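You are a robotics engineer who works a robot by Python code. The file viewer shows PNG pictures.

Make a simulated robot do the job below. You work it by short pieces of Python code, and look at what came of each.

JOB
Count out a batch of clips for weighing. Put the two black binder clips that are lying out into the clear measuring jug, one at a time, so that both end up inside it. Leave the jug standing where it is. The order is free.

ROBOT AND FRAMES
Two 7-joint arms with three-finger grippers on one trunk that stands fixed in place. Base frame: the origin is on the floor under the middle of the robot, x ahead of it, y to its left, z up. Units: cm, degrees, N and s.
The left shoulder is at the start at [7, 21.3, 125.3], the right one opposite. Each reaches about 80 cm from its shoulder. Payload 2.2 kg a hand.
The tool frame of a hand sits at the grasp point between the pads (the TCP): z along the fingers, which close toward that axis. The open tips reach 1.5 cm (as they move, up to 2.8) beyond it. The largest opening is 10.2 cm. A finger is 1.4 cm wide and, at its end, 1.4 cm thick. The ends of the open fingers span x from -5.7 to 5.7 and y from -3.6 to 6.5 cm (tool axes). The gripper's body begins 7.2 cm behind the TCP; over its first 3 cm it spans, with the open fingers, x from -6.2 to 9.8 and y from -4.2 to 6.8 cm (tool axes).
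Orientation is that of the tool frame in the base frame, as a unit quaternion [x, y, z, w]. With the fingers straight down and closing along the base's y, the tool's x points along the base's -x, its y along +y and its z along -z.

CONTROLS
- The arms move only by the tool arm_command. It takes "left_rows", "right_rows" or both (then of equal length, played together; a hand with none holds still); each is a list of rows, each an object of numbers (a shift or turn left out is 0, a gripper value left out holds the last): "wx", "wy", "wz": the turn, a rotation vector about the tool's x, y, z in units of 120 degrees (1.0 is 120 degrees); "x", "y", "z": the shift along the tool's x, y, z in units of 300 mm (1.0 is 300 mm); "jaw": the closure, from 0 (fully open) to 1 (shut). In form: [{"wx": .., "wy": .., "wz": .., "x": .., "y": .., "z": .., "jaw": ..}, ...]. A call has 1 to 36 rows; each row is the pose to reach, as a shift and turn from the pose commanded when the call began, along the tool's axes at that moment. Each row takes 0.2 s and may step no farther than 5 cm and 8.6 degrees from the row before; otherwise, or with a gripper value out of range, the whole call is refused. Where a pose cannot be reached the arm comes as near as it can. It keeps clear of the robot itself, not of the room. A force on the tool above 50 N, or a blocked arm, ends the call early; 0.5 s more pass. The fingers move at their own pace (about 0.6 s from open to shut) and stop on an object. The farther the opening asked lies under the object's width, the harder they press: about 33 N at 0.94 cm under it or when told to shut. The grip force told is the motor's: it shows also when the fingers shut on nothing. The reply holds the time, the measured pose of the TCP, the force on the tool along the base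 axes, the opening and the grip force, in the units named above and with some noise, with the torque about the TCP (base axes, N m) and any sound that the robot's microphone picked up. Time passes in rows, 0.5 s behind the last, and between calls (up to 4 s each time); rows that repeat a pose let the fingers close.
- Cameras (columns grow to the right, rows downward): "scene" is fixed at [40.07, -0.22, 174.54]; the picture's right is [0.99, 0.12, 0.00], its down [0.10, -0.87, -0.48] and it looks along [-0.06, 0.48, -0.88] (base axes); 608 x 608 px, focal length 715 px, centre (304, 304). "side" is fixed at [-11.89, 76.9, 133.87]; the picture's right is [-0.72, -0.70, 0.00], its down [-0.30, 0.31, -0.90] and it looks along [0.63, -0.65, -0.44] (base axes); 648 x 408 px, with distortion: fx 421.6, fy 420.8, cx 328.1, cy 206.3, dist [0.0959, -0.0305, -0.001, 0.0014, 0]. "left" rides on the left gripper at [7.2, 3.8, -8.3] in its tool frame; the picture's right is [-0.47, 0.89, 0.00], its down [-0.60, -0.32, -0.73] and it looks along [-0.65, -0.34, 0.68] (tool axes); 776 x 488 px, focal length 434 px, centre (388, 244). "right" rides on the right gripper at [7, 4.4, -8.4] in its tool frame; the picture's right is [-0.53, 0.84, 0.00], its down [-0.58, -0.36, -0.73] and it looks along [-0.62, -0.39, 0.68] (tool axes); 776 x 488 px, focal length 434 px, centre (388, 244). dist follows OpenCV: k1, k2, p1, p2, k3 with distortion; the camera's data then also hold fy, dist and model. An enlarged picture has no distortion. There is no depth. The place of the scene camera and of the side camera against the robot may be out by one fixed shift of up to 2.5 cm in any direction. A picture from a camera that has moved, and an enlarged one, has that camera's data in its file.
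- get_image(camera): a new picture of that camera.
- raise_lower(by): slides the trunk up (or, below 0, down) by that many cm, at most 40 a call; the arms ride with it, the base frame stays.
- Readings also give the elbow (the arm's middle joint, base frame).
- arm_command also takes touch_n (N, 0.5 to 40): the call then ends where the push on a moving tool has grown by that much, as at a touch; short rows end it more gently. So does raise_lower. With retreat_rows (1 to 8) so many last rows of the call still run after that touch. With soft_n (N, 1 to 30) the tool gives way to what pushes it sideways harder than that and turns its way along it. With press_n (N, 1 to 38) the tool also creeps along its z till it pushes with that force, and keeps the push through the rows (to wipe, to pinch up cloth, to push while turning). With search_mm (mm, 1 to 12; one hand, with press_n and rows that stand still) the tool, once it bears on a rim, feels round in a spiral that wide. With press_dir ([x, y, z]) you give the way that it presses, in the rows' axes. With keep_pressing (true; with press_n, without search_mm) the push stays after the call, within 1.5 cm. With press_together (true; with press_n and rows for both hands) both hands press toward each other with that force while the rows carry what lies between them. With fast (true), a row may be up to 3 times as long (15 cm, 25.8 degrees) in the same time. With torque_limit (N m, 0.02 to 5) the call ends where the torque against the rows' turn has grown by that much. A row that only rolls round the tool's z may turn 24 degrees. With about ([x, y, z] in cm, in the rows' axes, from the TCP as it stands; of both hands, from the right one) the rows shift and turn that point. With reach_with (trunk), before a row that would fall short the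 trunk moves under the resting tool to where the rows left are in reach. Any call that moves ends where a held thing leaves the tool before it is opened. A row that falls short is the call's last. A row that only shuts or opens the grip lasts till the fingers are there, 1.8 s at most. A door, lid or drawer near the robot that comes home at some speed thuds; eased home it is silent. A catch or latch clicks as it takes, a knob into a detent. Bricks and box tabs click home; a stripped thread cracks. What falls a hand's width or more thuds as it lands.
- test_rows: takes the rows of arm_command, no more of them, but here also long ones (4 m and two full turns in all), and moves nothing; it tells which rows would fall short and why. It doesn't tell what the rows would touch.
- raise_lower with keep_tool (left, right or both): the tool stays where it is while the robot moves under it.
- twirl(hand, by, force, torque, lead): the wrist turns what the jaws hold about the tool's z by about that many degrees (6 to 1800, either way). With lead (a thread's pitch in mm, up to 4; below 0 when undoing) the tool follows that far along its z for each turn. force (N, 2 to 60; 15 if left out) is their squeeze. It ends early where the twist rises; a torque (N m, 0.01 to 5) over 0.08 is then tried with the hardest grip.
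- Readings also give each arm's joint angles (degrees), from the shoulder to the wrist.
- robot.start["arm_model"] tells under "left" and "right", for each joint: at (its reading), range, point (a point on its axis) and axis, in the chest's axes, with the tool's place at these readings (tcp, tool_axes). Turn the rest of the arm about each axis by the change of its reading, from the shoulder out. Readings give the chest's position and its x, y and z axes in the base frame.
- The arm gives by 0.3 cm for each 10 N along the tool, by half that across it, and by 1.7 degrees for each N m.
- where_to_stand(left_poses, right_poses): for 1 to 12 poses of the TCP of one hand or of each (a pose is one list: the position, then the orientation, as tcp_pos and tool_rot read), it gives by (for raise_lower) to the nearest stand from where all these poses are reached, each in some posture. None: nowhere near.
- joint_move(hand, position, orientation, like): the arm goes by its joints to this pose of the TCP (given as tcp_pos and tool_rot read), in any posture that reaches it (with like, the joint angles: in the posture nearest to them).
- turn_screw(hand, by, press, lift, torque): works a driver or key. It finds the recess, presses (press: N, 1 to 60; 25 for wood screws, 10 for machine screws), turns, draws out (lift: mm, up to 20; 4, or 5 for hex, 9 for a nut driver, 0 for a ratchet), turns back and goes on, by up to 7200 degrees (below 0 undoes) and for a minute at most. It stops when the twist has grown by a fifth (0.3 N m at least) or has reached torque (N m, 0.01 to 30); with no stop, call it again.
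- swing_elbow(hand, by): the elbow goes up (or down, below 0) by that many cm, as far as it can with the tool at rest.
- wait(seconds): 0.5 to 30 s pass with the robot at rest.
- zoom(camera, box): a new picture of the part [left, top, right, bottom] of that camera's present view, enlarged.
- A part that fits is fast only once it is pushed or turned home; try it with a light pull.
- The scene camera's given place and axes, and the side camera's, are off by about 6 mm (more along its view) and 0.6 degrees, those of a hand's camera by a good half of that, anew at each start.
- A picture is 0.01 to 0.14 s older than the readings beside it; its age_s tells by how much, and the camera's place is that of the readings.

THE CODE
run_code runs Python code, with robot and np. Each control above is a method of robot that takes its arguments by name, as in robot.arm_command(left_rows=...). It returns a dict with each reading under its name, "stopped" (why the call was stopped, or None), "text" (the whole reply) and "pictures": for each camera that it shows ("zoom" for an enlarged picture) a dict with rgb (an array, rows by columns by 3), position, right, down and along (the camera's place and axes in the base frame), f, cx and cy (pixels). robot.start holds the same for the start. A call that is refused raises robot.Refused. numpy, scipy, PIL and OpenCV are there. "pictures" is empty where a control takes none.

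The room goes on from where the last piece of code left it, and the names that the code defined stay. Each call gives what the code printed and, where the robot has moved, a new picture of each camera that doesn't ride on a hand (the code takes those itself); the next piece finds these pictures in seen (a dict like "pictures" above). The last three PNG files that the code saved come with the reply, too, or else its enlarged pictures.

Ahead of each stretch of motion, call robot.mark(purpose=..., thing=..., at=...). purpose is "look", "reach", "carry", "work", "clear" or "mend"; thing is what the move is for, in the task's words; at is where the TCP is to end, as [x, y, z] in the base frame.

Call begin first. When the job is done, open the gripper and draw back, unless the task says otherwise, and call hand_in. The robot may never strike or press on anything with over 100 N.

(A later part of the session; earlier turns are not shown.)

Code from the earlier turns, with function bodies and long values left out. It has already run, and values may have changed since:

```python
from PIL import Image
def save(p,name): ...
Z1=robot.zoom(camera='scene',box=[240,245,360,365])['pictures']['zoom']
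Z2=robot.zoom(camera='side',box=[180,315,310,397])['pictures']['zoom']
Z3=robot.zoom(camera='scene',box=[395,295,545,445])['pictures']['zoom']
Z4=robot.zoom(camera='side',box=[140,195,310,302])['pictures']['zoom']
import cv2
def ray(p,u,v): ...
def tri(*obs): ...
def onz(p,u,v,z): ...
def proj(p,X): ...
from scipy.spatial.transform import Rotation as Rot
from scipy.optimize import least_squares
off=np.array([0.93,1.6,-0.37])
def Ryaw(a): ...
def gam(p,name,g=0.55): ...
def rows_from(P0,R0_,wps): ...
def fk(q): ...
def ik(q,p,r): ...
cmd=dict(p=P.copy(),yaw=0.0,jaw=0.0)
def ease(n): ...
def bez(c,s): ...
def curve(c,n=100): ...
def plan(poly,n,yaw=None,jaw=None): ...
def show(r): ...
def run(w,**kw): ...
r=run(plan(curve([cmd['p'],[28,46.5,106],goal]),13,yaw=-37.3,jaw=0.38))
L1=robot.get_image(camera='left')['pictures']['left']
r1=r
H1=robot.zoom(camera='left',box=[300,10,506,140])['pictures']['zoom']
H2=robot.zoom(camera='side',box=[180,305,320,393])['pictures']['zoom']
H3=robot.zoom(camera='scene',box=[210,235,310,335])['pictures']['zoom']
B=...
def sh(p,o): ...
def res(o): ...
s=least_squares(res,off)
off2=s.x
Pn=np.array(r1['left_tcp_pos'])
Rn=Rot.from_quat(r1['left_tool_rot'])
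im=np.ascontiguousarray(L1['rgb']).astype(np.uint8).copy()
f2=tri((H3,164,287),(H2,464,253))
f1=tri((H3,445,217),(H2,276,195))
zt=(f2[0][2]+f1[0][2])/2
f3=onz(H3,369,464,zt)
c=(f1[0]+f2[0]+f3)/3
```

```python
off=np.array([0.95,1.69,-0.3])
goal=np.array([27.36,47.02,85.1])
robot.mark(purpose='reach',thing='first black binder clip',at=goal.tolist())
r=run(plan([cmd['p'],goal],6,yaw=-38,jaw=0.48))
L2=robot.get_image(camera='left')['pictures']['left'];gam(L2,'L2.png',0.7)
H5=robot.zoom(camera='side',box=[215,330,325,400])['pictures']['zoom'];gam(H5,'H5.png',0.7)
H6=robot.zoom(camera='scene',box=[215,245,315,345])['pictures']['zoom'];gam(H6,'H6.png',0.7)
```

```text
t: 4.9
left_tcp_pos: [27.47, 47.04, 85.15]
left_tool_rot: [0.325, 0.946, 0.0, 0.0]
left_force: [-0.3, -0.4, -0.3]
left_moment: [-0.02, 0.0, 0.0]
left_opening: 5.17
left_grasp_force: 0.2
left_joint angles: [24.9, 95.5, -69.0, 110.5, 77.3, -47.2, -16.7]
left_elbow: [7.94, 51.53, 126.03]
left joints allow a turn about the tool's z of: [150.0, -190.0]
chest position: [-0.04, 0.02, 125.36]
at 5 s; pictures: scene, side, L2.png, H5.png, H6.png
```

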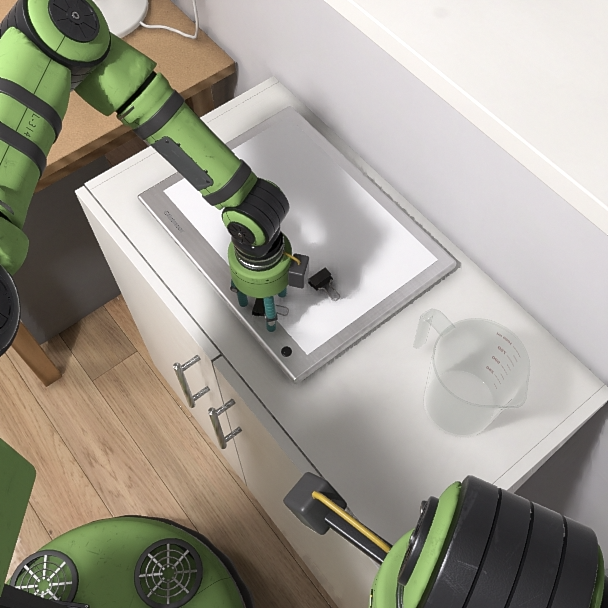

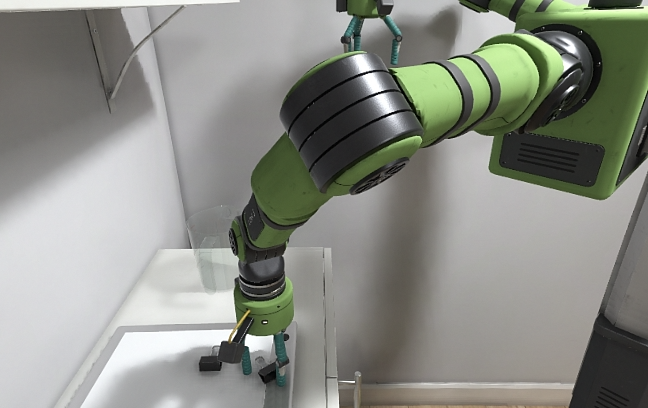

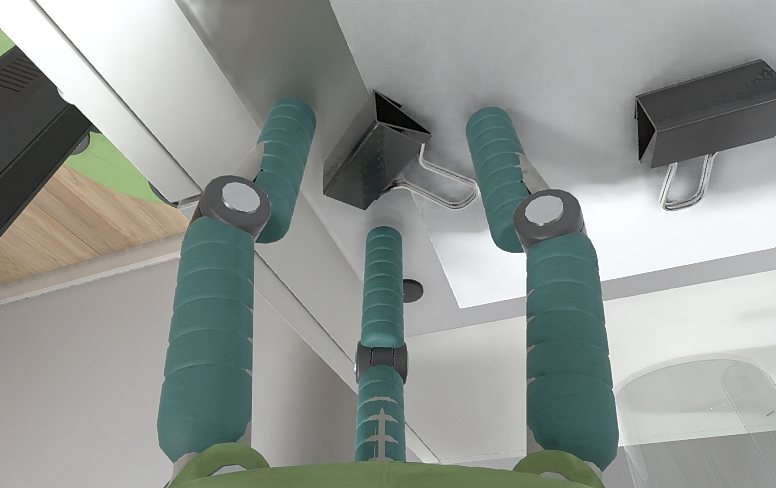

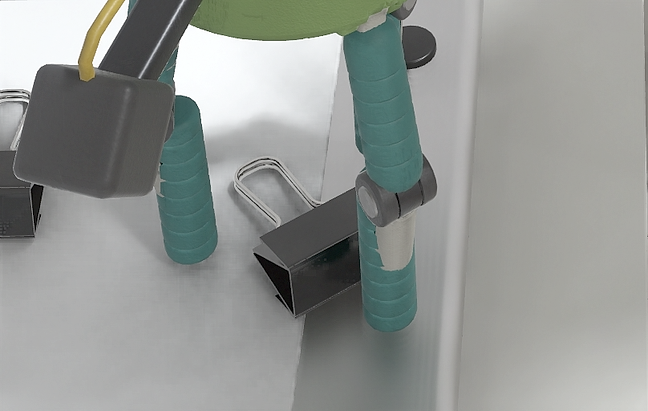

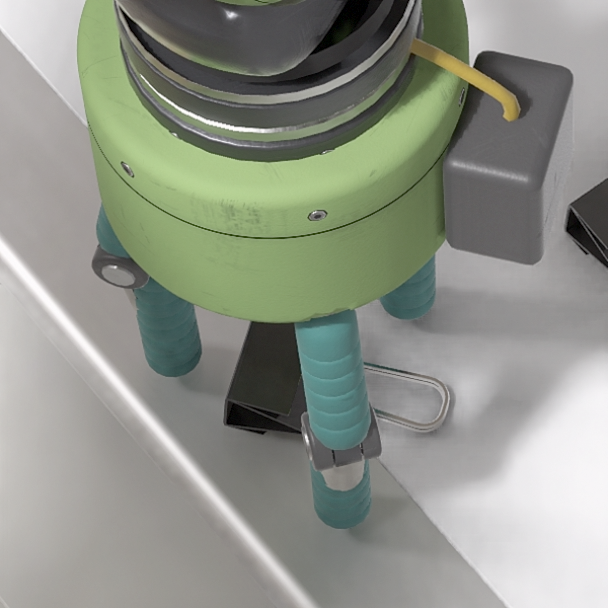

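```python
f2=tri((H6,174,354),(H5,390,315));f1=tri((H6,408,297),(H5,191,249));print(f2,f1)
zt=(f2[0][2]+f1[0][2])/2
f3=onz(H6,343,506,zt);c=(f1[0]+f2[0]+f3)/3;print(c,c-np.array(r['left_tcp_pos']))
# pad height from the white edge line
o1,a=ray(Z1,342,556);_,b=ray(Z1,0,169);n=np.cross(a,b)
for u,v in [(467,72),(447,235),(425,400)]:
    o,d=ray(Z2,u,v);t=((o1-o)@n)/(d@n);print((o+t*d).round(2))
print('hand stereo', tri((H1,298,140),(L2,377,121)),tri((H1,289,62),(L2,375,89)),tri((H1,260,444),(L2,365,210)),tri((L1,447,233),(L2,459,308)))
```

```text
(array([25.07, 49.02, 82.41]), [0.19, 0.19]) (array([30.46, 51.25, 82.39]), [0.22, 0.22])
[28.46       48.61333333 82.4       ] [ 0.99        1.57333333 -2.75      ]
[32.29 44.06 85.11]
[27.15 49.04 85.25]
[23.12 53.09 85.02]
hand stereo (array([26.8 , 47.95, 82.05]), [0.05, 0.05]) (array([26.65, 48.  , 80.27]), [0.06, 0.06]) (array([27.81, 44.55, 82.15]), [0.04, 0.04]) (array([35.05, 39.29, 81.  ]), [0.03, 0.03])
at 5 s; pictures: none, as the robot has not moved
```

```python
X={'tb1':[27.12,50.51,83.62],'tb2':[26.68,47.37,83.55],'tf1':[28.6,50.35,83.46],'tf2':[28.17,47.17,83.39],'corner':[35.33,42.05,81.95],'Atb2':[34.15,53.56,83.62],'Atf2':[35.24,52.51,83.41]}
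o1={'tb1':(H1,298,140),'tb2':(H1,136,383),'tf1':(H1,424,219),'tf2':(H1,260,444),'corner':(L1,447,233),'Atb2':(L1,590,55),'Atf2':(L1,590,91)}
o2={'tb1':(L2,377,121),'tb2':(L2,323,193),'tf1':(L2,423,144),'tf2':(L2,365,210),'corner':(L2,459,308),'Atb2':(L2,655,130),'Atf2':(L2,650,168)}
for ob in (o1,o2):
    def e(q):
        out=[]
        for k in ob:
            o,d=ray(*ob[k]);d=Rot.from_rotvec(np.radians(q[3:])).apply(d);out+=list(np.cross(np.array(X[k])-q[:3]-o,d)/0.05)
        return np.r_[out,q[3:]/0.7]
    s=least_squares(e,np.r_[off,0,0,0]);print(s.x.round(2),np.abs(s.fun).max().round(2),ob['corner'][0]['position'])
```

```text
[ 0.54  2.08  0.27 -0.13  0.16  0.84] 1.2 [24.08 54.53 99.08]
[ 0.45  1.86  0.43 -0.05  0.19  1.18] 1.68 [24.24 54.48 93.66]
at 5 s; pictures: none, as the robot has not moved
```

```python
goal=np.array([27.30,47.06,84.95])
robot.mark(purpose='reach',thing='first black binder clip',at=goal.tolist())
r=run([(goal,-38,j) for j in (0.57,0.65,0.72,0.80)])
L3=robot.get_image(camera='left')['pictures']['left'];gam(L3,'L3.png',0.7)
H5=robot.zoom(camera='side',box=[215,330,325,400])['pictures']['zoom'];gam(H5,'H5.png',0.7)
```

```text
t: 6.5
left_tcp_pos: [27.46, 47.02, 85.07]
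left_tool_rot: [0.325, 0.946, 0.0, 0.0]
left_force: [-0.3, -0.6, -0.1]
left_mean force: [0.14, -0.06, 0.25]
left_moment: [-0.04, 0.0, -0.01]
left_opening: 2.68
left_grasp_force: 27.0
left_joint angles: [24.8, 95.4, -69.1, 110.4, 77.2, -47.1, -16.7]
left_elbow: [8.09, 51.51, 125.78]
left joints allow a turn about the tool's z of: [150.0, -190.0]
chest position: [-0.04, 0.02, 125.36]
at 7 s; pictures: scene, side, L3.png, H5.png
```

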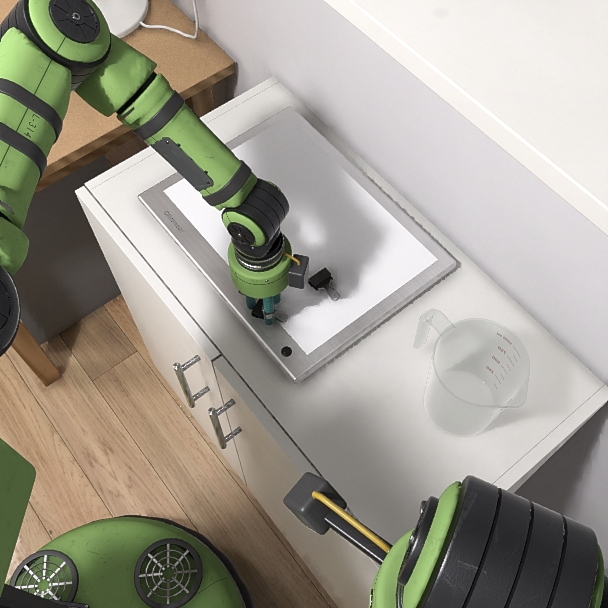

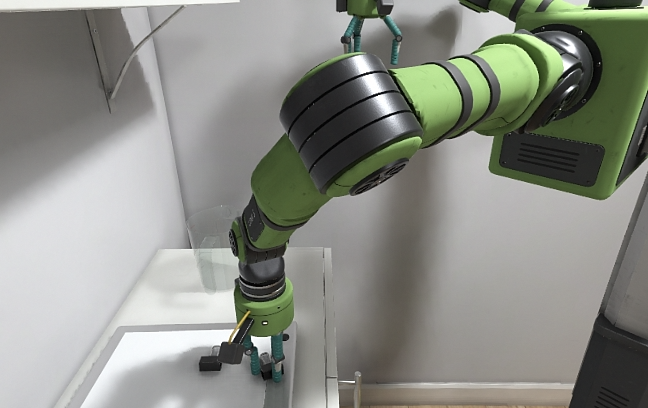

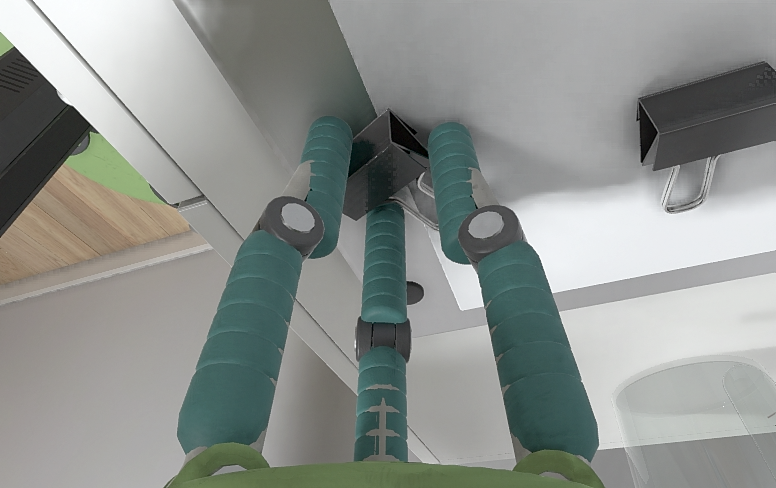

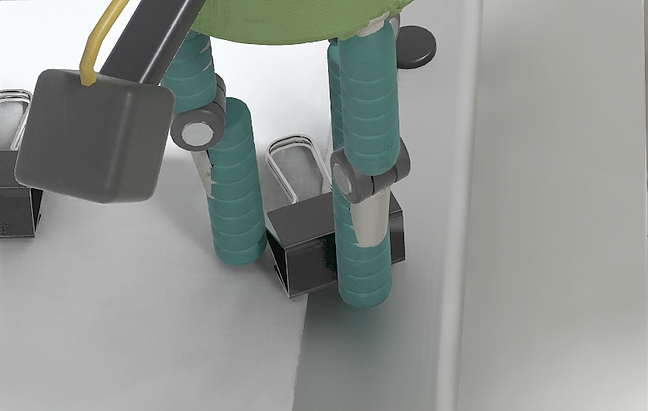

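```python
H7=robot.zoom(camera='left',box=[280,90,510,235])['pictures']['zoom'];gam(H7,'H7.png',0.6)
H8=robot.zoom(camera='scene',box=[215,255,315,355])['pictures']['zoom'];gam(H8,'H8.png',0.6)
sp=[(153,255),(170,185),(245,113),(320,94),(400,110),(480,157),(535,230),(180,345),(240,412),(320,448)]
dp=[(173,110),(195,78),(240,57),(385,62),(405,92),(380,122),(324,145),(250,153),(195,138)]
def e(q):
    out=[]
    for p,l in ((Z3,sp),(Z4,dp)):
        for u,v in l:
            o,d=ray(p,u,v);x=o+d*(q[2]-o[2])/d[2];out.append(np.hypot(*(x[:2]-q[:2]))-q[3])
    return out
s=least_squares(e,[57,38,94,6]);print(s.x.round(2),(s.x[:3]-off).round(2))
print('handle top',tri((Z3,125,70),(Z4,250,205)))
print('side box bottom corner',onz(H6,535,262,92),'; cam box', [onz(H5,120,202,z) for z in (91,92)])
```

```text
[57.24 38.18 93.96  5.96] [56.29 36.49 94.26]
handle top (array([50.39, 44.72, 93.16]), [0.18, 0.18])
side box bottom corner [34.25 47.24 92.  ] ; cam box [array([25.43, 55.75, 91.  ]), array([24.55, 56.24, 92.  ])]
at 7 s; pictures: H7.png, H8.png
```

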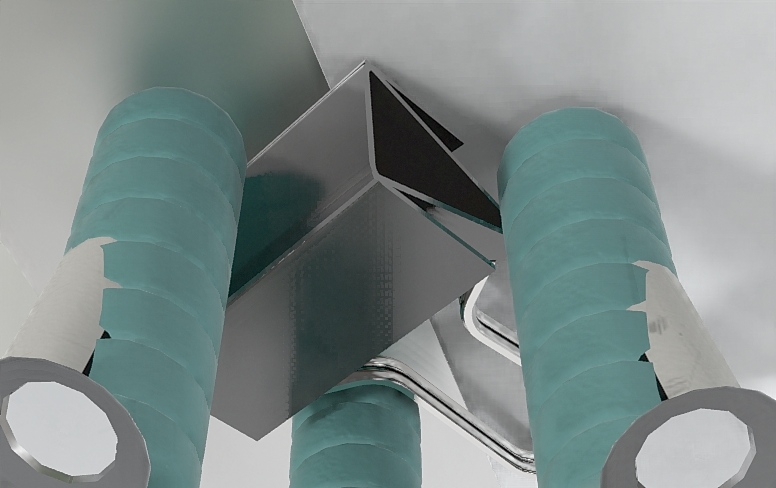

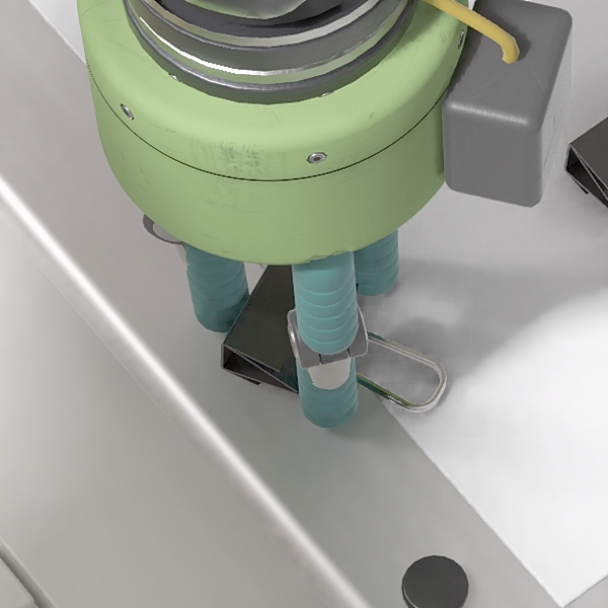

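```python
J=np.array([56.25,36.55])
goal=np.r_[J,99.3]
robot.mark(purpose='carry',thing='first black binder clip',at=goal.tolist())
p0=cmd['p']
r=run(plan(curve([p0,p0+[0,0,16],[36,44,101.5],goal]),17,yaw=-52))
L4=robot.get_image(camera='left')['pictures']['left'];gam(L4,'L4.png',0.8)
H9=robot.zoom(camera='side',box=[110,160,330,299])['pictures']['zoom'];gam(H9,'H9.png',0.8)
H10=robot.zoom(camera='scene',box=[395,265,575,445])['pictures']['zoom'];gam(H10,'H10.png',1)
```

```text
t: 10.5
left_tcp_pos: [56.42, 36.58, 99.34]
left_tool_rot: [0.438, 0.899, -0.002, 0.0]
left_force: [0.4, -0.5, 0.6]
left_moment: [-0.03, -0.01, 0.0]
left_opening: 2.63
left_grasp_force: 32.3
left_joint angles: [64.3, 43.3, -50.2, 65.5, 64.1, -100.8, -38.6]
left_elbow: [29.16, 40.34, 116.91]
left joints allow a turn about the tool's z of: [130.0, -220.0]
chest position: [-0.04, 0.03, 125.38]
at 10 s; pictures: scene, side, L4.png, H9.png, H10.png
```

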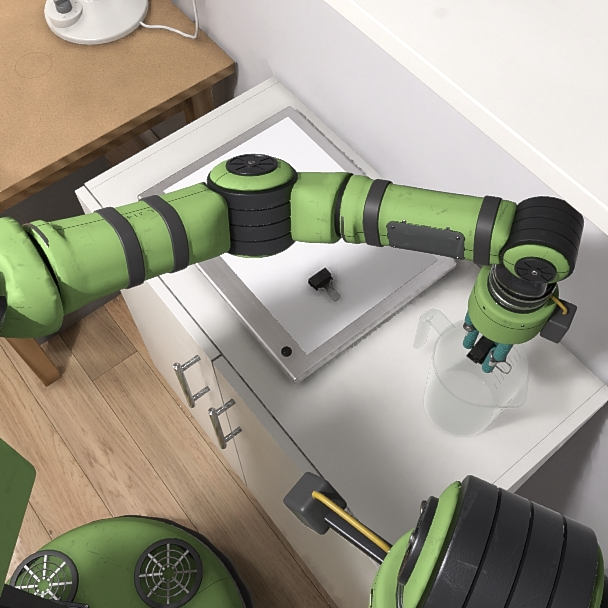

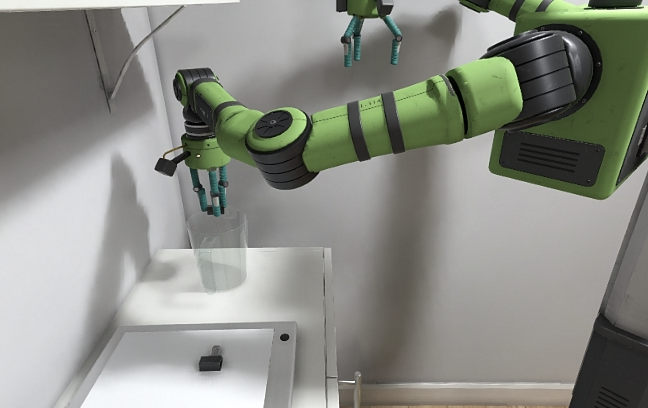

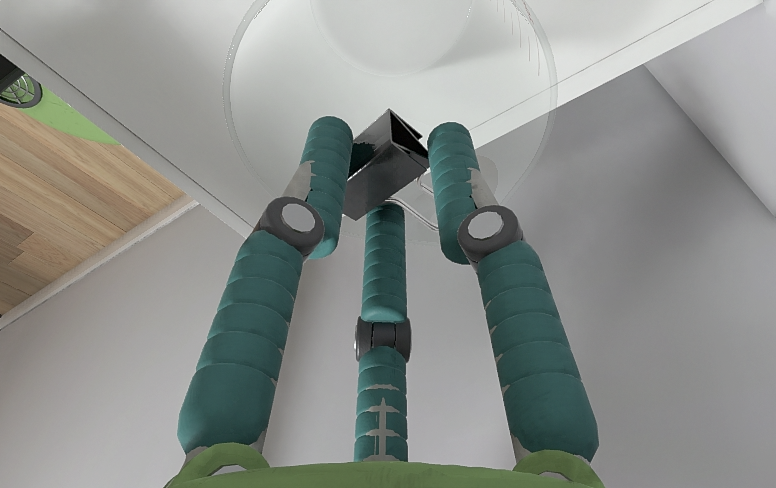

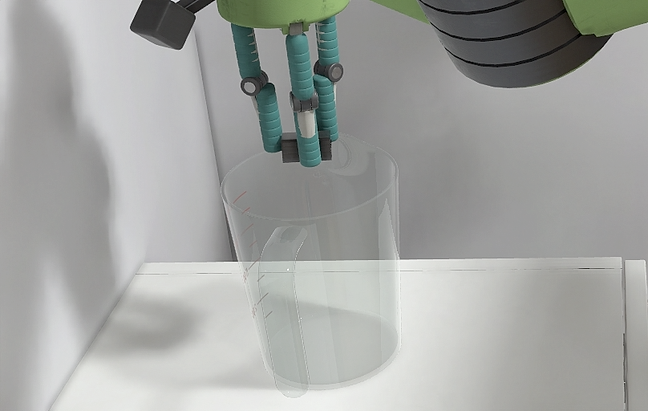

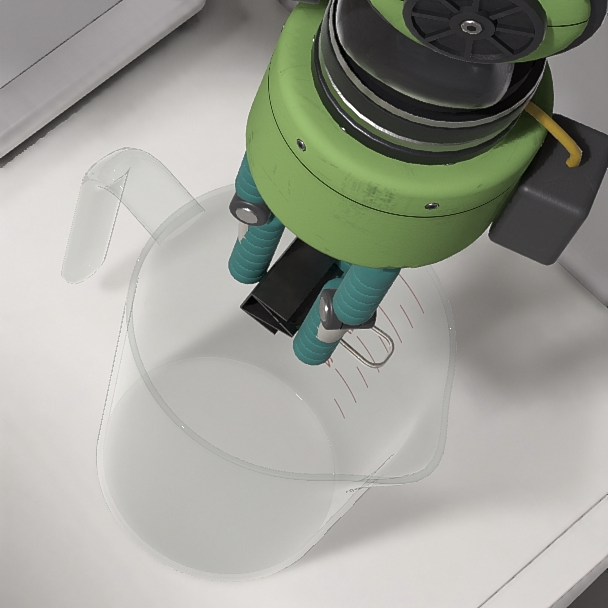

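```python
f2=tri((H10,247,270),(H9,310,162));f3=tri((H10,313,350),(H9,329,140));print(f2,f3)
Pn=np.array(r['left_tcp_pos']);Rn=Rot.from_quat(r['left_tool_rot'])
o_=f2[0]-(Pn+Rn.apply([2.05*np.cos(-np.pi/6),2.05*np.sin(-np.pi/6),2.7]));print('off here',o_.round(2))
Jc=s.x[:3]-o_;print(Jc)
assert np.linalg.norm(Jc[:2]-J)<0.8 and abs(Jc[2]-94.3)<0.6
J=(Jc[:2]+J)/2-[0.12,0]
goal=np.r_[J,88.2]
robot.mark(purpose='carry',thing='first black binder clip',at=goal.tolist())
r=run(plan([cmd['p'],goal],9))
L5=robot.get_image(camera='left')['pictures']['left'];gam(L5,'L5.png',0.8)
H9=robot.zoom(camera='side',box=[110,160,330,299])['pictures']['zoom'];gam(H9,'H9.png',0.8)
```

```text
(array([55.21, 39.06, 96.32]), [0.21, 0.21]) (array([57.5 , 36.18, 96.2 ]), [0.3, 0.3])
off here [ 0.7   1.72 -0.32]
[56.54518075 36.45338825 94.28077019]
t: 12.7
left_tcp_pos: [56.4, 36.51, 88.25]
left_tool_rot: [0.438, 0.899, -0.002, 0.0]
left_force: [-0.4, -0.1, 0.1]
left_moment: [0.0, -0.02, 0.0]
left_opening: 2.63
left_grasp_force: 32.3
left_joint angles: [55.6, 38.4, -51.7, 55.3, 60.3, -86.7, -43.2]
left_elbow: [28.75, 38.45, 112.65]
left joints allow a turn about the tool's z of: [130.0, -260.0]
chest position: [-0.04, 0.03, 125.38]
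at 13 s; pictures: scene, side, L5.png, H9.png
```

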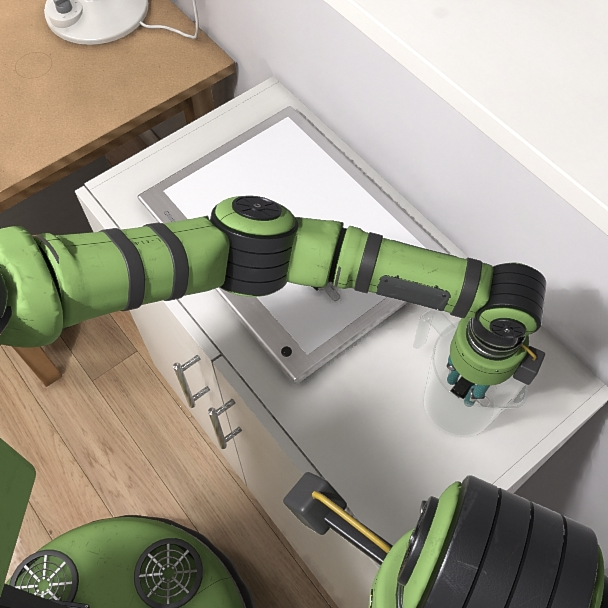

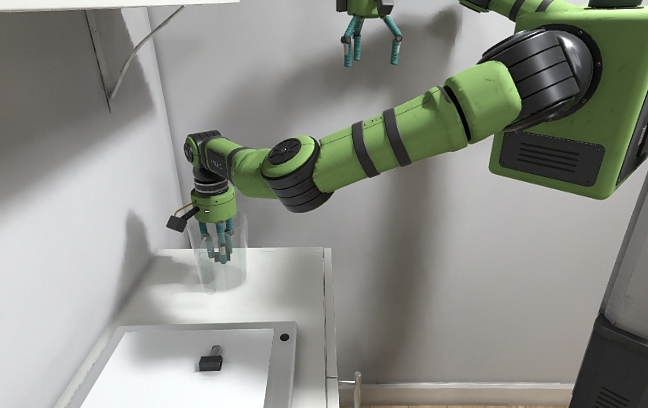

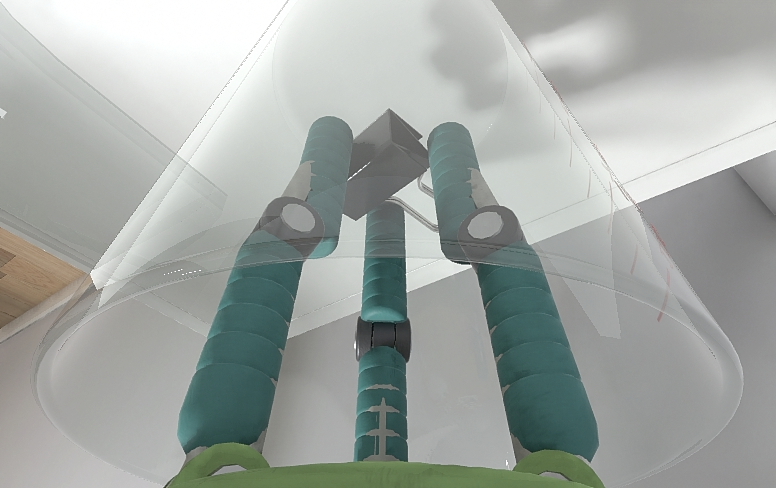

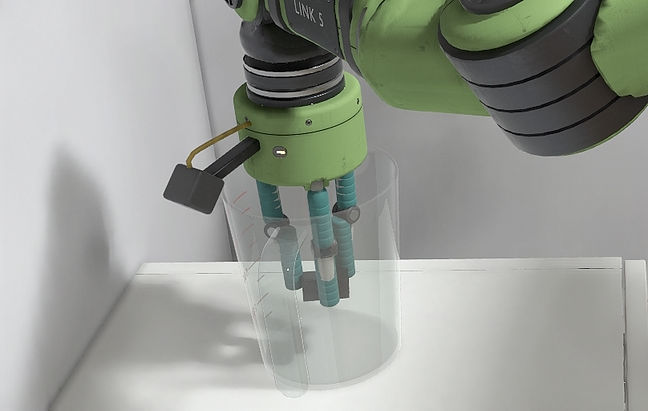

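```python
robot.mark(purpose='clear',thing='first black binder clip',at=cmd['p'].tolist())
r=run([(cmd['p'],cmd['yaw'],0.56)])
L6=robot.get_image(camera='left')['pictures']['left'];gam(L6,'L6.png',0.8)
H9=robot.zoom(camera='side',box=[110,160,330,299])['pictures']['zoom'];gam(H9,'H9.png',0.8)
```

```text
t: 13.2
left_tcp_pos: [56.43, 36.47, 88.14]
left_tool_rot: [0.438, 0.899, -0.002, 0.0]
left_force: [-0.1, -0.2, 0.1]
left_mean force: [-0.3, -0.2, 0.0]
left_moment: [-0.01, 0.01, 0.01]
left_opening: 4.23
left_grasp_force: 0.2
left_joint angles: [55.6, 38.4, -51.7, 55.4, 60.2, -86.7, -43.1]
left_elbow: [28.75, 38.45, 112.65]
left joints allow a turn about the tool's z of: [130.0, -260.0]
chest position: [-0.04, 0.02, 125.38]
at 13 s; pictures: scene, side, L6.png, H9.png
```

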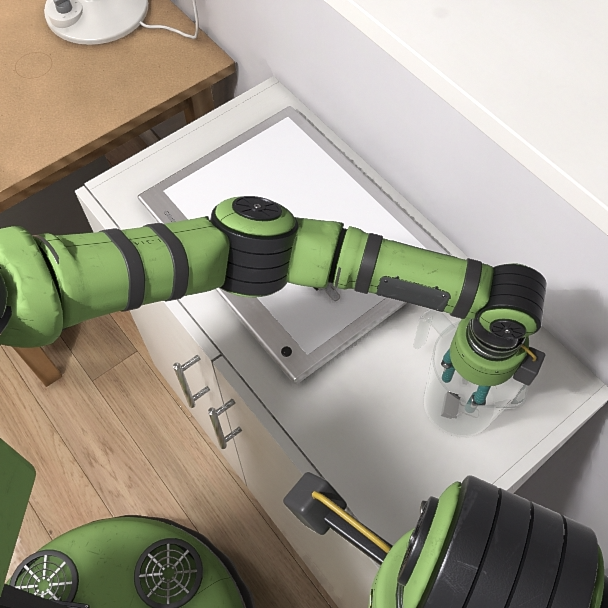

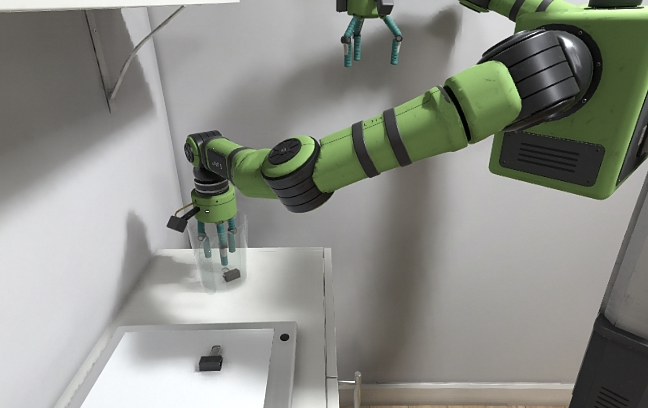

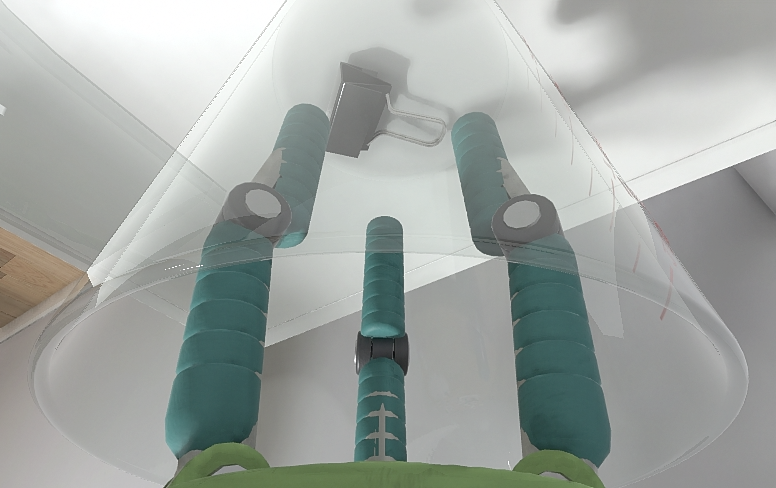

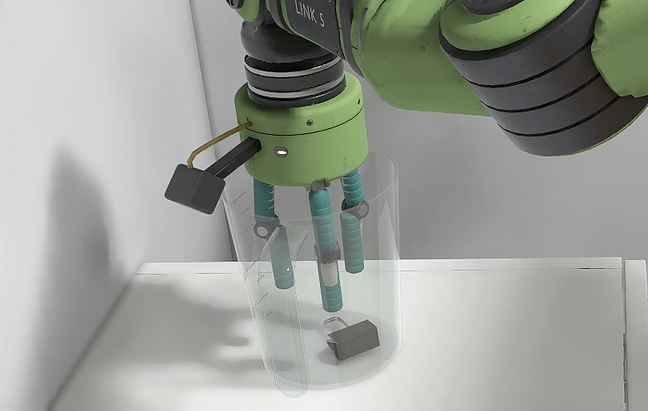

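```python
top=np.r_[J,99.5]
robot.mark(purpose='clear',thing='clear measuring jug',at=top.tolist())
r=run(plan([cmd['p'],top],6))
assert not r['stopped']
goal=np.array([35.24,52.04,85.05])
robot.mark(purpose='reach',thing='second black binder clip',at=goal.tolist())
poly=np.vstack([curve([top,[42,47,100.5],goal+[0,0,14],goal+[0,0,3.5]]),[goal]])
w=plan(poly,16,yaw=-74.4,jaw=0.46)
k=np.r_[ease(12),np.ones(4)]
w=[(p,-52+(-74.4+52)*a,0.56+(0.46-0.56)*a) for (p,_,_),a in zip(w,k)]
r=run(w)
L7=robot.get_image(camera='left')['pictures']['left'];gam(L7,'L7.png',0.7)
H5=robot.zoom(camera='side',box=[155,320,265,390])['pictures']['zoom'];gam(H5,'H5.png',0.7)
H6=robot.zoom(camera='scene',box=[272,222,372,322])['pictures']['zoom'];gam(H6,'H6.png',0.7)
```

```text
t: 15.0
left_tcp_pos: [56.33, 36.49, 99.58]
left_tool_rot: [0.438, 0.899, -0.002, 0.0]
left_force: [0.2, -0.8, -0.3]
left_moment: [0.01, 0.0, -0.01]
left_opening: 4.23
left_grasp_force: 0.1
left_joint angles: [64.9, 43.6, -51.0, 65.8, 64.8, -100.7, -38.3]
left_elbow: [28.7, 40.35, 116.9]
left joints allow a turn about the tool's z of: [130.0, -220.0]
chest position: [-0.0, -0.0, 125.2]
t: 18.6
left_tcp_pos: [35.47, 52.1, 85.12]
left_tool_rot: [0.604, 0.797, -0.001, -0.001]
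left_force: [-0.3, 0.1, -0.5]
left_moment: [-0.02, 0.0, 0.03]
left_opening: 5.19
left_grasp_force: 0.0
left_joint angles: [25.0, 82.8, -54.2, 87.8, 83.8, -61.1, -70.1]
left_elbow: [10.92, 51.06, 120.42]
left joints allow a turn about the tool's z of: [100.0, -240.0]
chest position: [-0.01, -0.0, 125.2]
at 19 s; pictures: scene, side, L7.png, H5.png, H6.png
```

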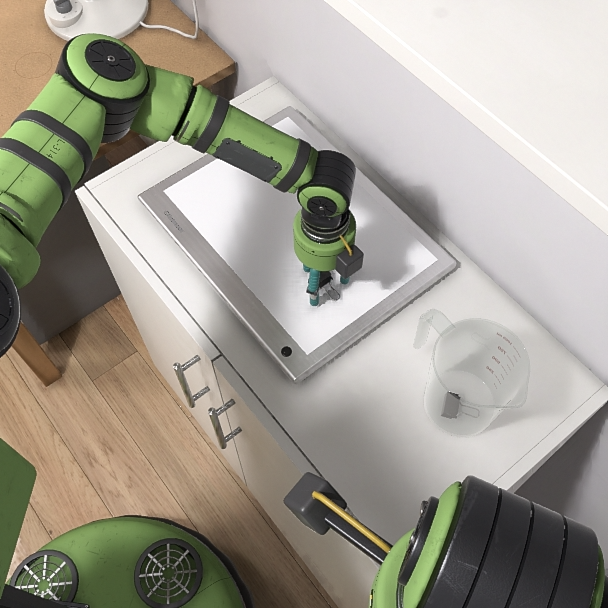

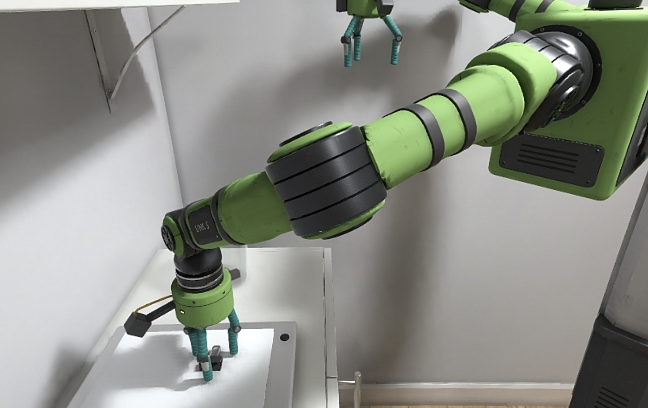

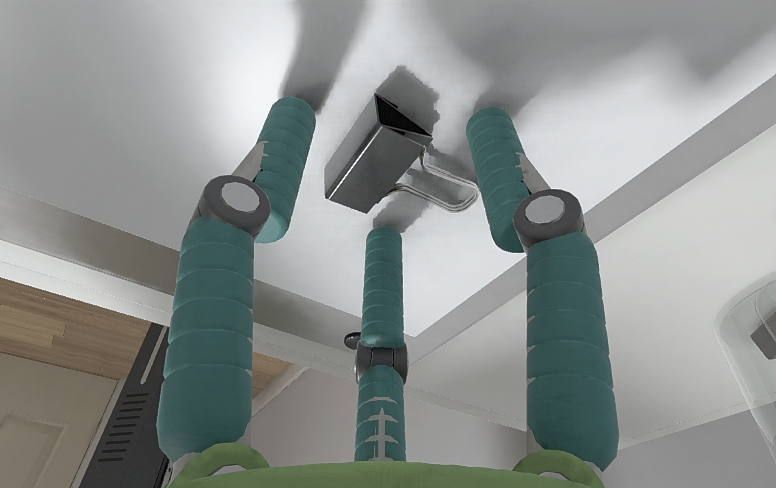

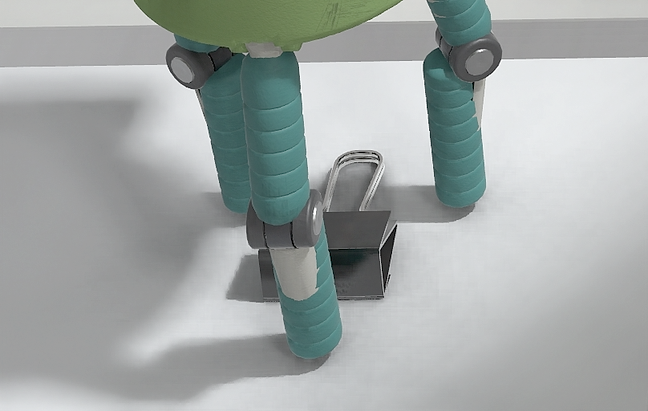

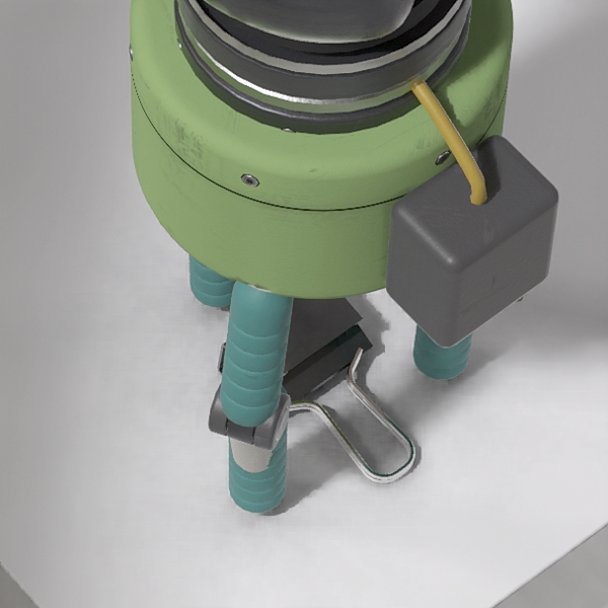

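```python
goal=cmd['p']+[0,0,-0.06]
robot.mark(purpose='reach',thing='second black binder clip',at=goal.tolist())
r=run([(goal,cmd['yaw'],j) for j in (0.57,0.65,0.72,0.80)])
H7=robot.zoom(camera='left',box=[280,90,510,235])['pictures']['zoom'];gam(H7,'H7.png',0.6)
H5=robot.zoom(camera='side',box=[155,320,265,390])['pictures']['zoom'];gam(H5,'H5.png',0.7)
```

```text
t: 20.4
left_tcp_pos: [35.25, 51.98, 85.08]
left_tool_rot: [0.604, 0.797, -0.001, -0.002]
left_force: [-0.3, 0.8, -0.2]
left_mean force: [-0.06, -0.04, 0.21]
left_moment: [0.0, -0.01, -0.02]
left_opening: 2.69
left_grasp_force: 29.8
left_joint angles: [24.9, 82.7, -54.2, 87.7, 83.7, -61.0, -70.1]
left_elbow: [11.09, 50.7, 120.22]
left joints allow a turn about the tool's z of: [100.0, -240.0]
chest position: [-0.01, -0.0, 125.2]
at 20 s; pictures: scene, side, H7.png, H5.png
```

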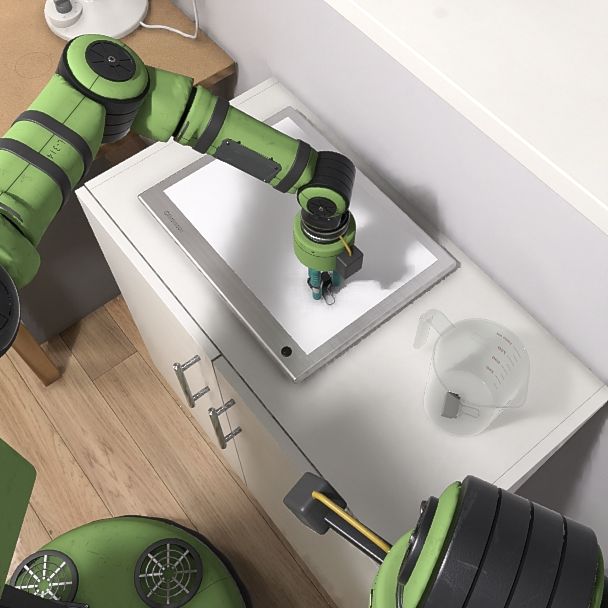

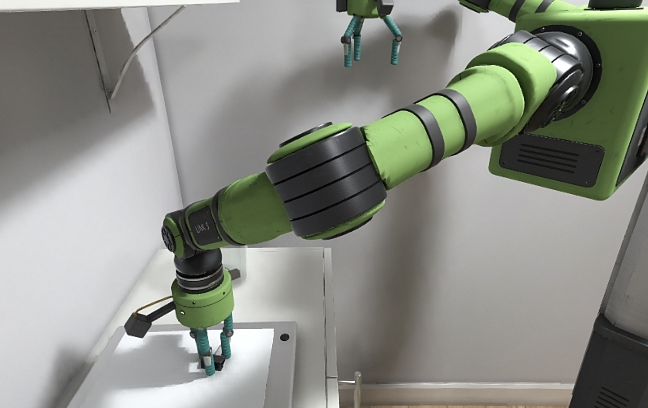

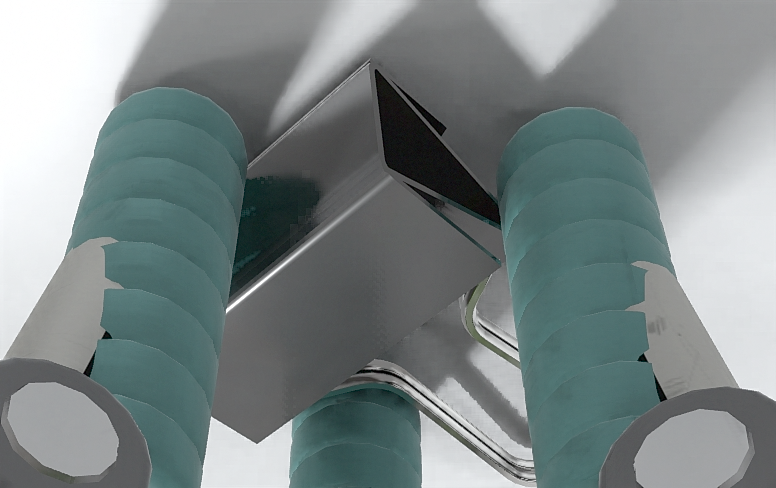

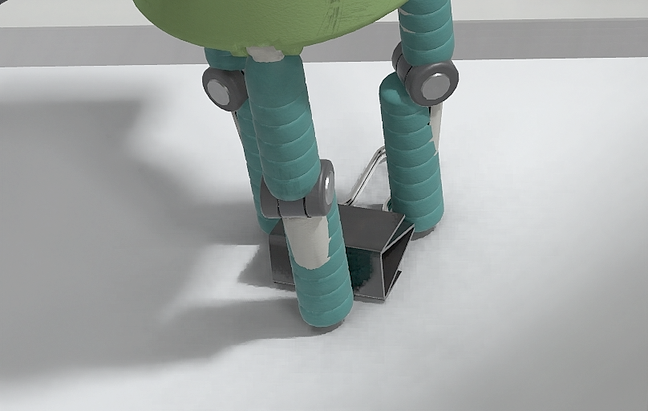

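```python
p0=cmd['p'];goal=np.r_[J,88.2]
mid=np.r_[(p0[:2]+J)/2,101.3]
poly=np.vstack([curve([p0,p0+[0,0,10],np.r_[p0[:2]*0.85+J*0.15,101.3],mid]),curve([mid,np.r_[p0[:2]*0.08+J*0.92,101.3],np.r_[J,101],np.r_[J,94.5]])[1:],[goal]])
w=plan(poly,24)
for p,_,_ in w:
    d=np.linalg.norm(p[:2]-J)
    assert not(1.3<d<16 and p[2]<98.7),(d,p)
robot.mark(purpose='carry',thing='second black binder clip',at=goal.tolist())
r=run(w)
L5=robot.get_image(camera='left')['pictures']['left'];gam(L5,'L5.png',0.8)
H9=robot.zoom(camera='side',box=[110,160,330,299])['pictures']['zoom'];gam(H9,'H9.png',0.8)
```

```text
t: 22.6
left_tcp_pos: [37.71, 50.37, 96.47]
left_tool_rot: [0.604, 0.797, 0.0, -0.001]
left_force: [0.1, 0.1, 0.8]
left_moment: [0.02, 0.02, 0.0]
left_opening: 1.77
left_grasp_force: 0.2
left_joint angles: [33.3, 87.9, -45.2, 96.7, 86.8, -78.5, -66.0]
left_elbow: [10.27, 51.43, 123.88]
left joints allow a turn about the tool's z of: [100.0, -230.0]
chest position: [-0.0, -0.0, 125.2]
stopped in row 9 (left hand): the held thing left the tool; the commanded pose is now the measured one
at 23 s; pictures: scene, side, L5.png, H9.png
```

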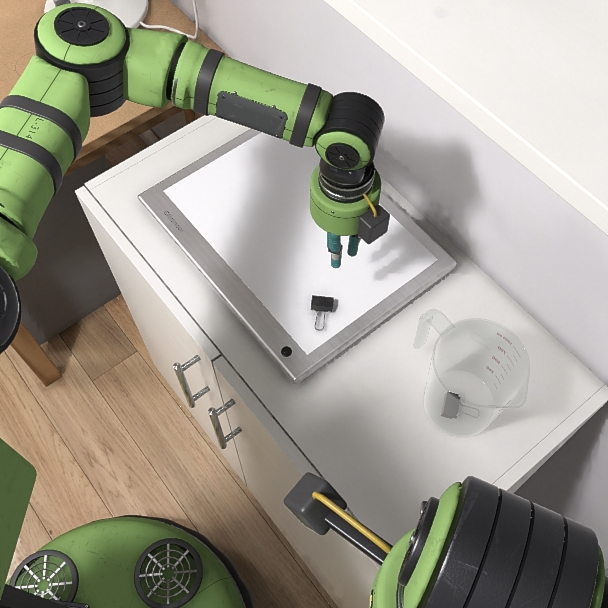

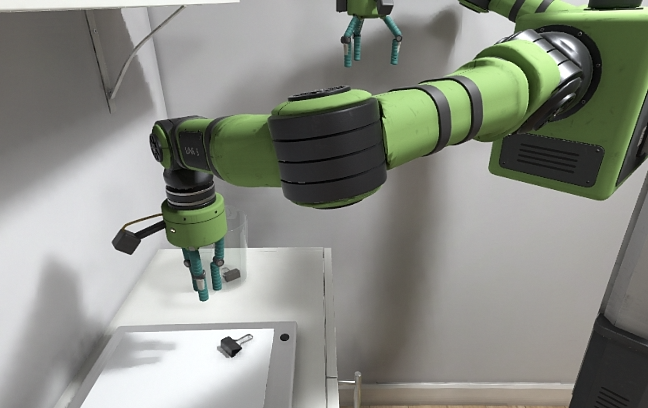

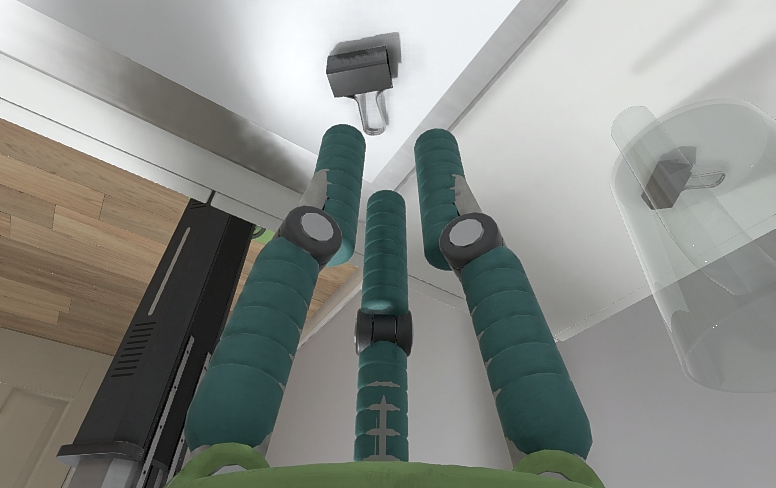

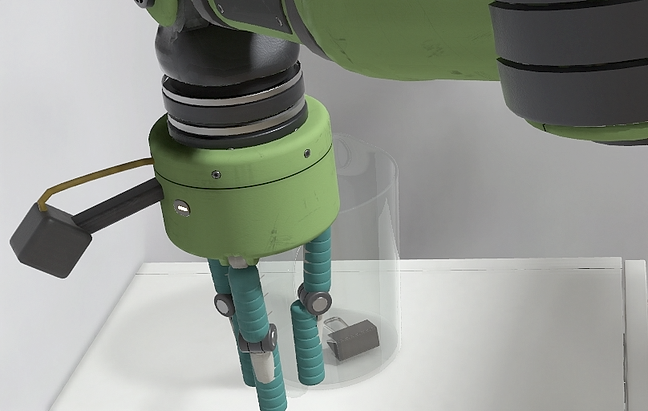

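```python
rs=r
Y1=robot.zoom(camera='scene',box=[285,275,360,350])['pictures']['zoom'];gam(Y1,'Y1.png',0.55)
Y2=robot.zoom(camera='side',box=[190,318,280,375])['pictures']['zoom'];gam(Y2,'Y2.png',0.55)
Y3=robot.zoom(camera='left',box=[260,20,466,150])['pictures']['zoom'];gam(Y3,'Y3.png',0.6)
```

```text
at 23 s; pictures: Y1.png, Y2.png, Y3.png
```

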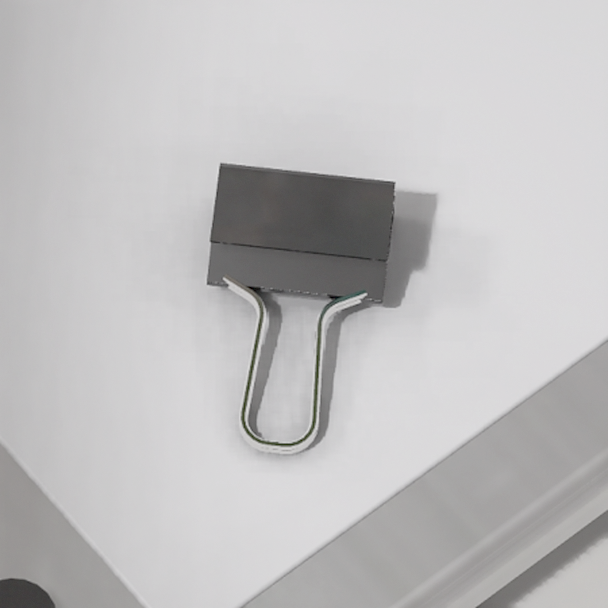

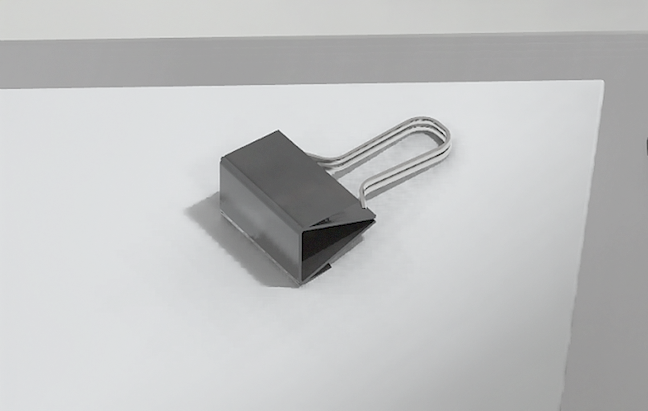

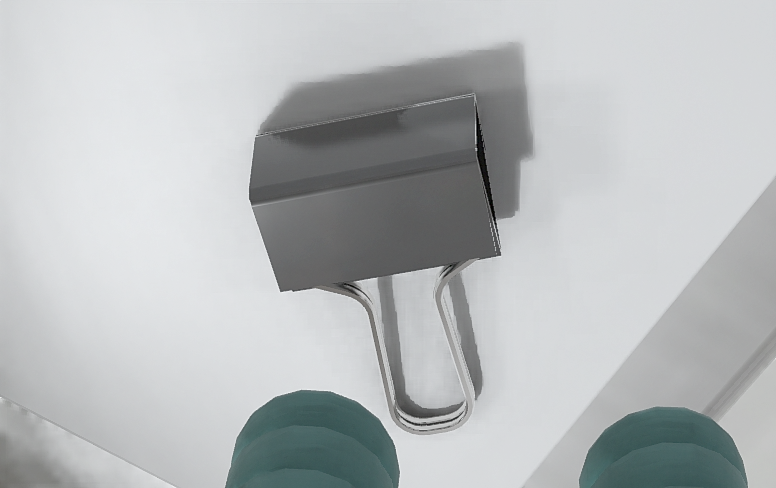

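```python
pts={'tbL':((220,163),(301,228)),'tbR':((395,182),(221,157)),'tfL':((210,241),(361,201)),'tfR':((388,260),(279,130)),'wL':((207,284),(376,215)),'h':((276,446),(440,124))}
Q={k:tri((Y1,*a),(Y2,*b))[0] for k,(a,b) in pts.items()};print(Q)
e_=(Q['tbR']-Q['tbL']+Q['tfR']-Q['tfL'])[:2];e_/=np.linalg.norm(e_);fw=np.array([e_[1],-e_[0],0]);print(fw,np.degrees(np.arctan2(fw[1],fw[0])))
n=np.r_[e_,0]
for nm,(u,v) in {'bottom back':(301,286),'bottom front':(331,267),'wedge low':(376,221)}.items():
    o,d=ray(Y2,u,v);x=o+d*((Q['tbL']-o)@n)/(d@n);print(nm,x.round(2),((x-Q['tbL'])@fw).round(2))
print({k:((v-Q['tbL'])@fw).round(2) for k,v in Q.items()})
```

```text
{'tbL': array([34.97, 50.85, 83.64]), 'tbR': array([38.15, 50.84, 83.62]), 'tfL': array([34.94, 49.33, 83.41]), 'tfR': array([38.16, 49.32, 83.42]), 'wL': array([34.98, 48.91, 82.65]), 'h': array([36.56, 45.96, 82.37])}
[-0.00312498 -0.99999512  0.        ] -90.17904872813895
bottom back [34.97 50.8  81.81] 0.05
bottom front [34.97 50.   81.8 ] 0.85
wedge low [34.96 48.72 82.28] 2.13
{'tbL': np.float64(0.0), 'tbR': np.float64(0.0), 'tfL': np.float64(1.52), 'tfR': np.float64(1.52), 'wL': np.float64(1.94), 'h': np.float64(4.89)}
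at 23 s; pictures: none, as the robot has not moved
```

```python
from scipy.spatial.transform import Slerp
C=dict(p=np.array(rs['left_tcp_pos'],float),R=Rot.from_quat(rs['left_tool_rot']),jaw=0.8)
def plan2(poly,n,Rg=None,jaw=None,k=None):
    poly=np.array(poly,float);L=np.r_[0,np.cumsum(np.linalg.norm(np.diff(poly,axis=0),axis=1))]
    sl=Slerp([0,1],Rot.concatenate([C['R'],C['R'] if Rg is None else Rg]));k=ease(n) if k is None else k
    return [(np.array([np.interp(s*L[-1],L,poly[:,i]) for i in range(3)]),sl(min(1,a)),None if jaw is None else C['jaw']+(jaw-C['jaw'])*a) for s,a in zip(ease(n),k)]
def run2(w,**kw):
    r=robot.arm_command(left_rows=rows_from(C['p'],C['R'],w),**kw)
    if r['stopped']: C['p']=np.array(r['left_tcp_pos'],float);C['R']=Rot.from_quat(r['left_tool_rot'])
    else: C['p']=np.array(w[-1][0],float);C['R']=w[-1][1]
    js=[j for _,_,j in w if j is not None]
    if js: C['jaw']=js[-1]
    print('\n'.join(l for l in r['text'].split('\n') if not l.startswith(('right','chest axes','trunk'))));return r
Rg=Rot.from_euler('x',-10,degrees=True)*Ryaw(-60.2)
pin=np.array([35.60,48.2,82.43])
goal=pin-Rg.apply([1.3*np.cos(np.pi/6),1.3*np.sin(np.pi/6),2.72]);print(goal)
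robot.mark(purpose='mend',thing='second black binder clip',at=goal.tolist())
poly=np.vstack([curve([C['p'],goal+[0,0,7],goal+[0,0,3]]),[goal]])
r=run2(plan2(poly,10,Rg,0.41,k=np.r_[ease(5),np.ones(5)]))
L7=robot.get_image(camera='left')['pictures']['left'];gam(L7,'L7.png',0.7)
H5=robot.zoom(camera='side',box=[175,310,285,380])['pictures']['zoom'];gam(H5,'H5.png',0.7)
H6=robot.zoom(camera='scene',box=[272,250,372,350])['pictures']['zoom'];gam(H6,'H6.png',0.7)
```

```text
[35.59546215 47.39208076 85.33441834]
t: 25.0
left_tcp_pos: [35.64, 47.35, 85.36]
left_tool_rot: [0.5, 0.861, -0.077, 0.044]
left_force: [-0.4, 0.0, -0.7]
left_moment: [0.0, 0.01, 0.03]
left_opening: 5.83
left_grasp_force: 0.1
left_joint angles: [23.7, 82.0, -52.3, 89.1, 93.6, -61.1, -59.6]
left_elbow: [11.3, 50.82, 119.94]
left joints allow a turn about the tool's z of: [110.0, -230.0]
chest position: [-0.01, -0.0, 125.2]
at 25 s; pictures: scene, side, L7.png, H5.png, H6.png
```

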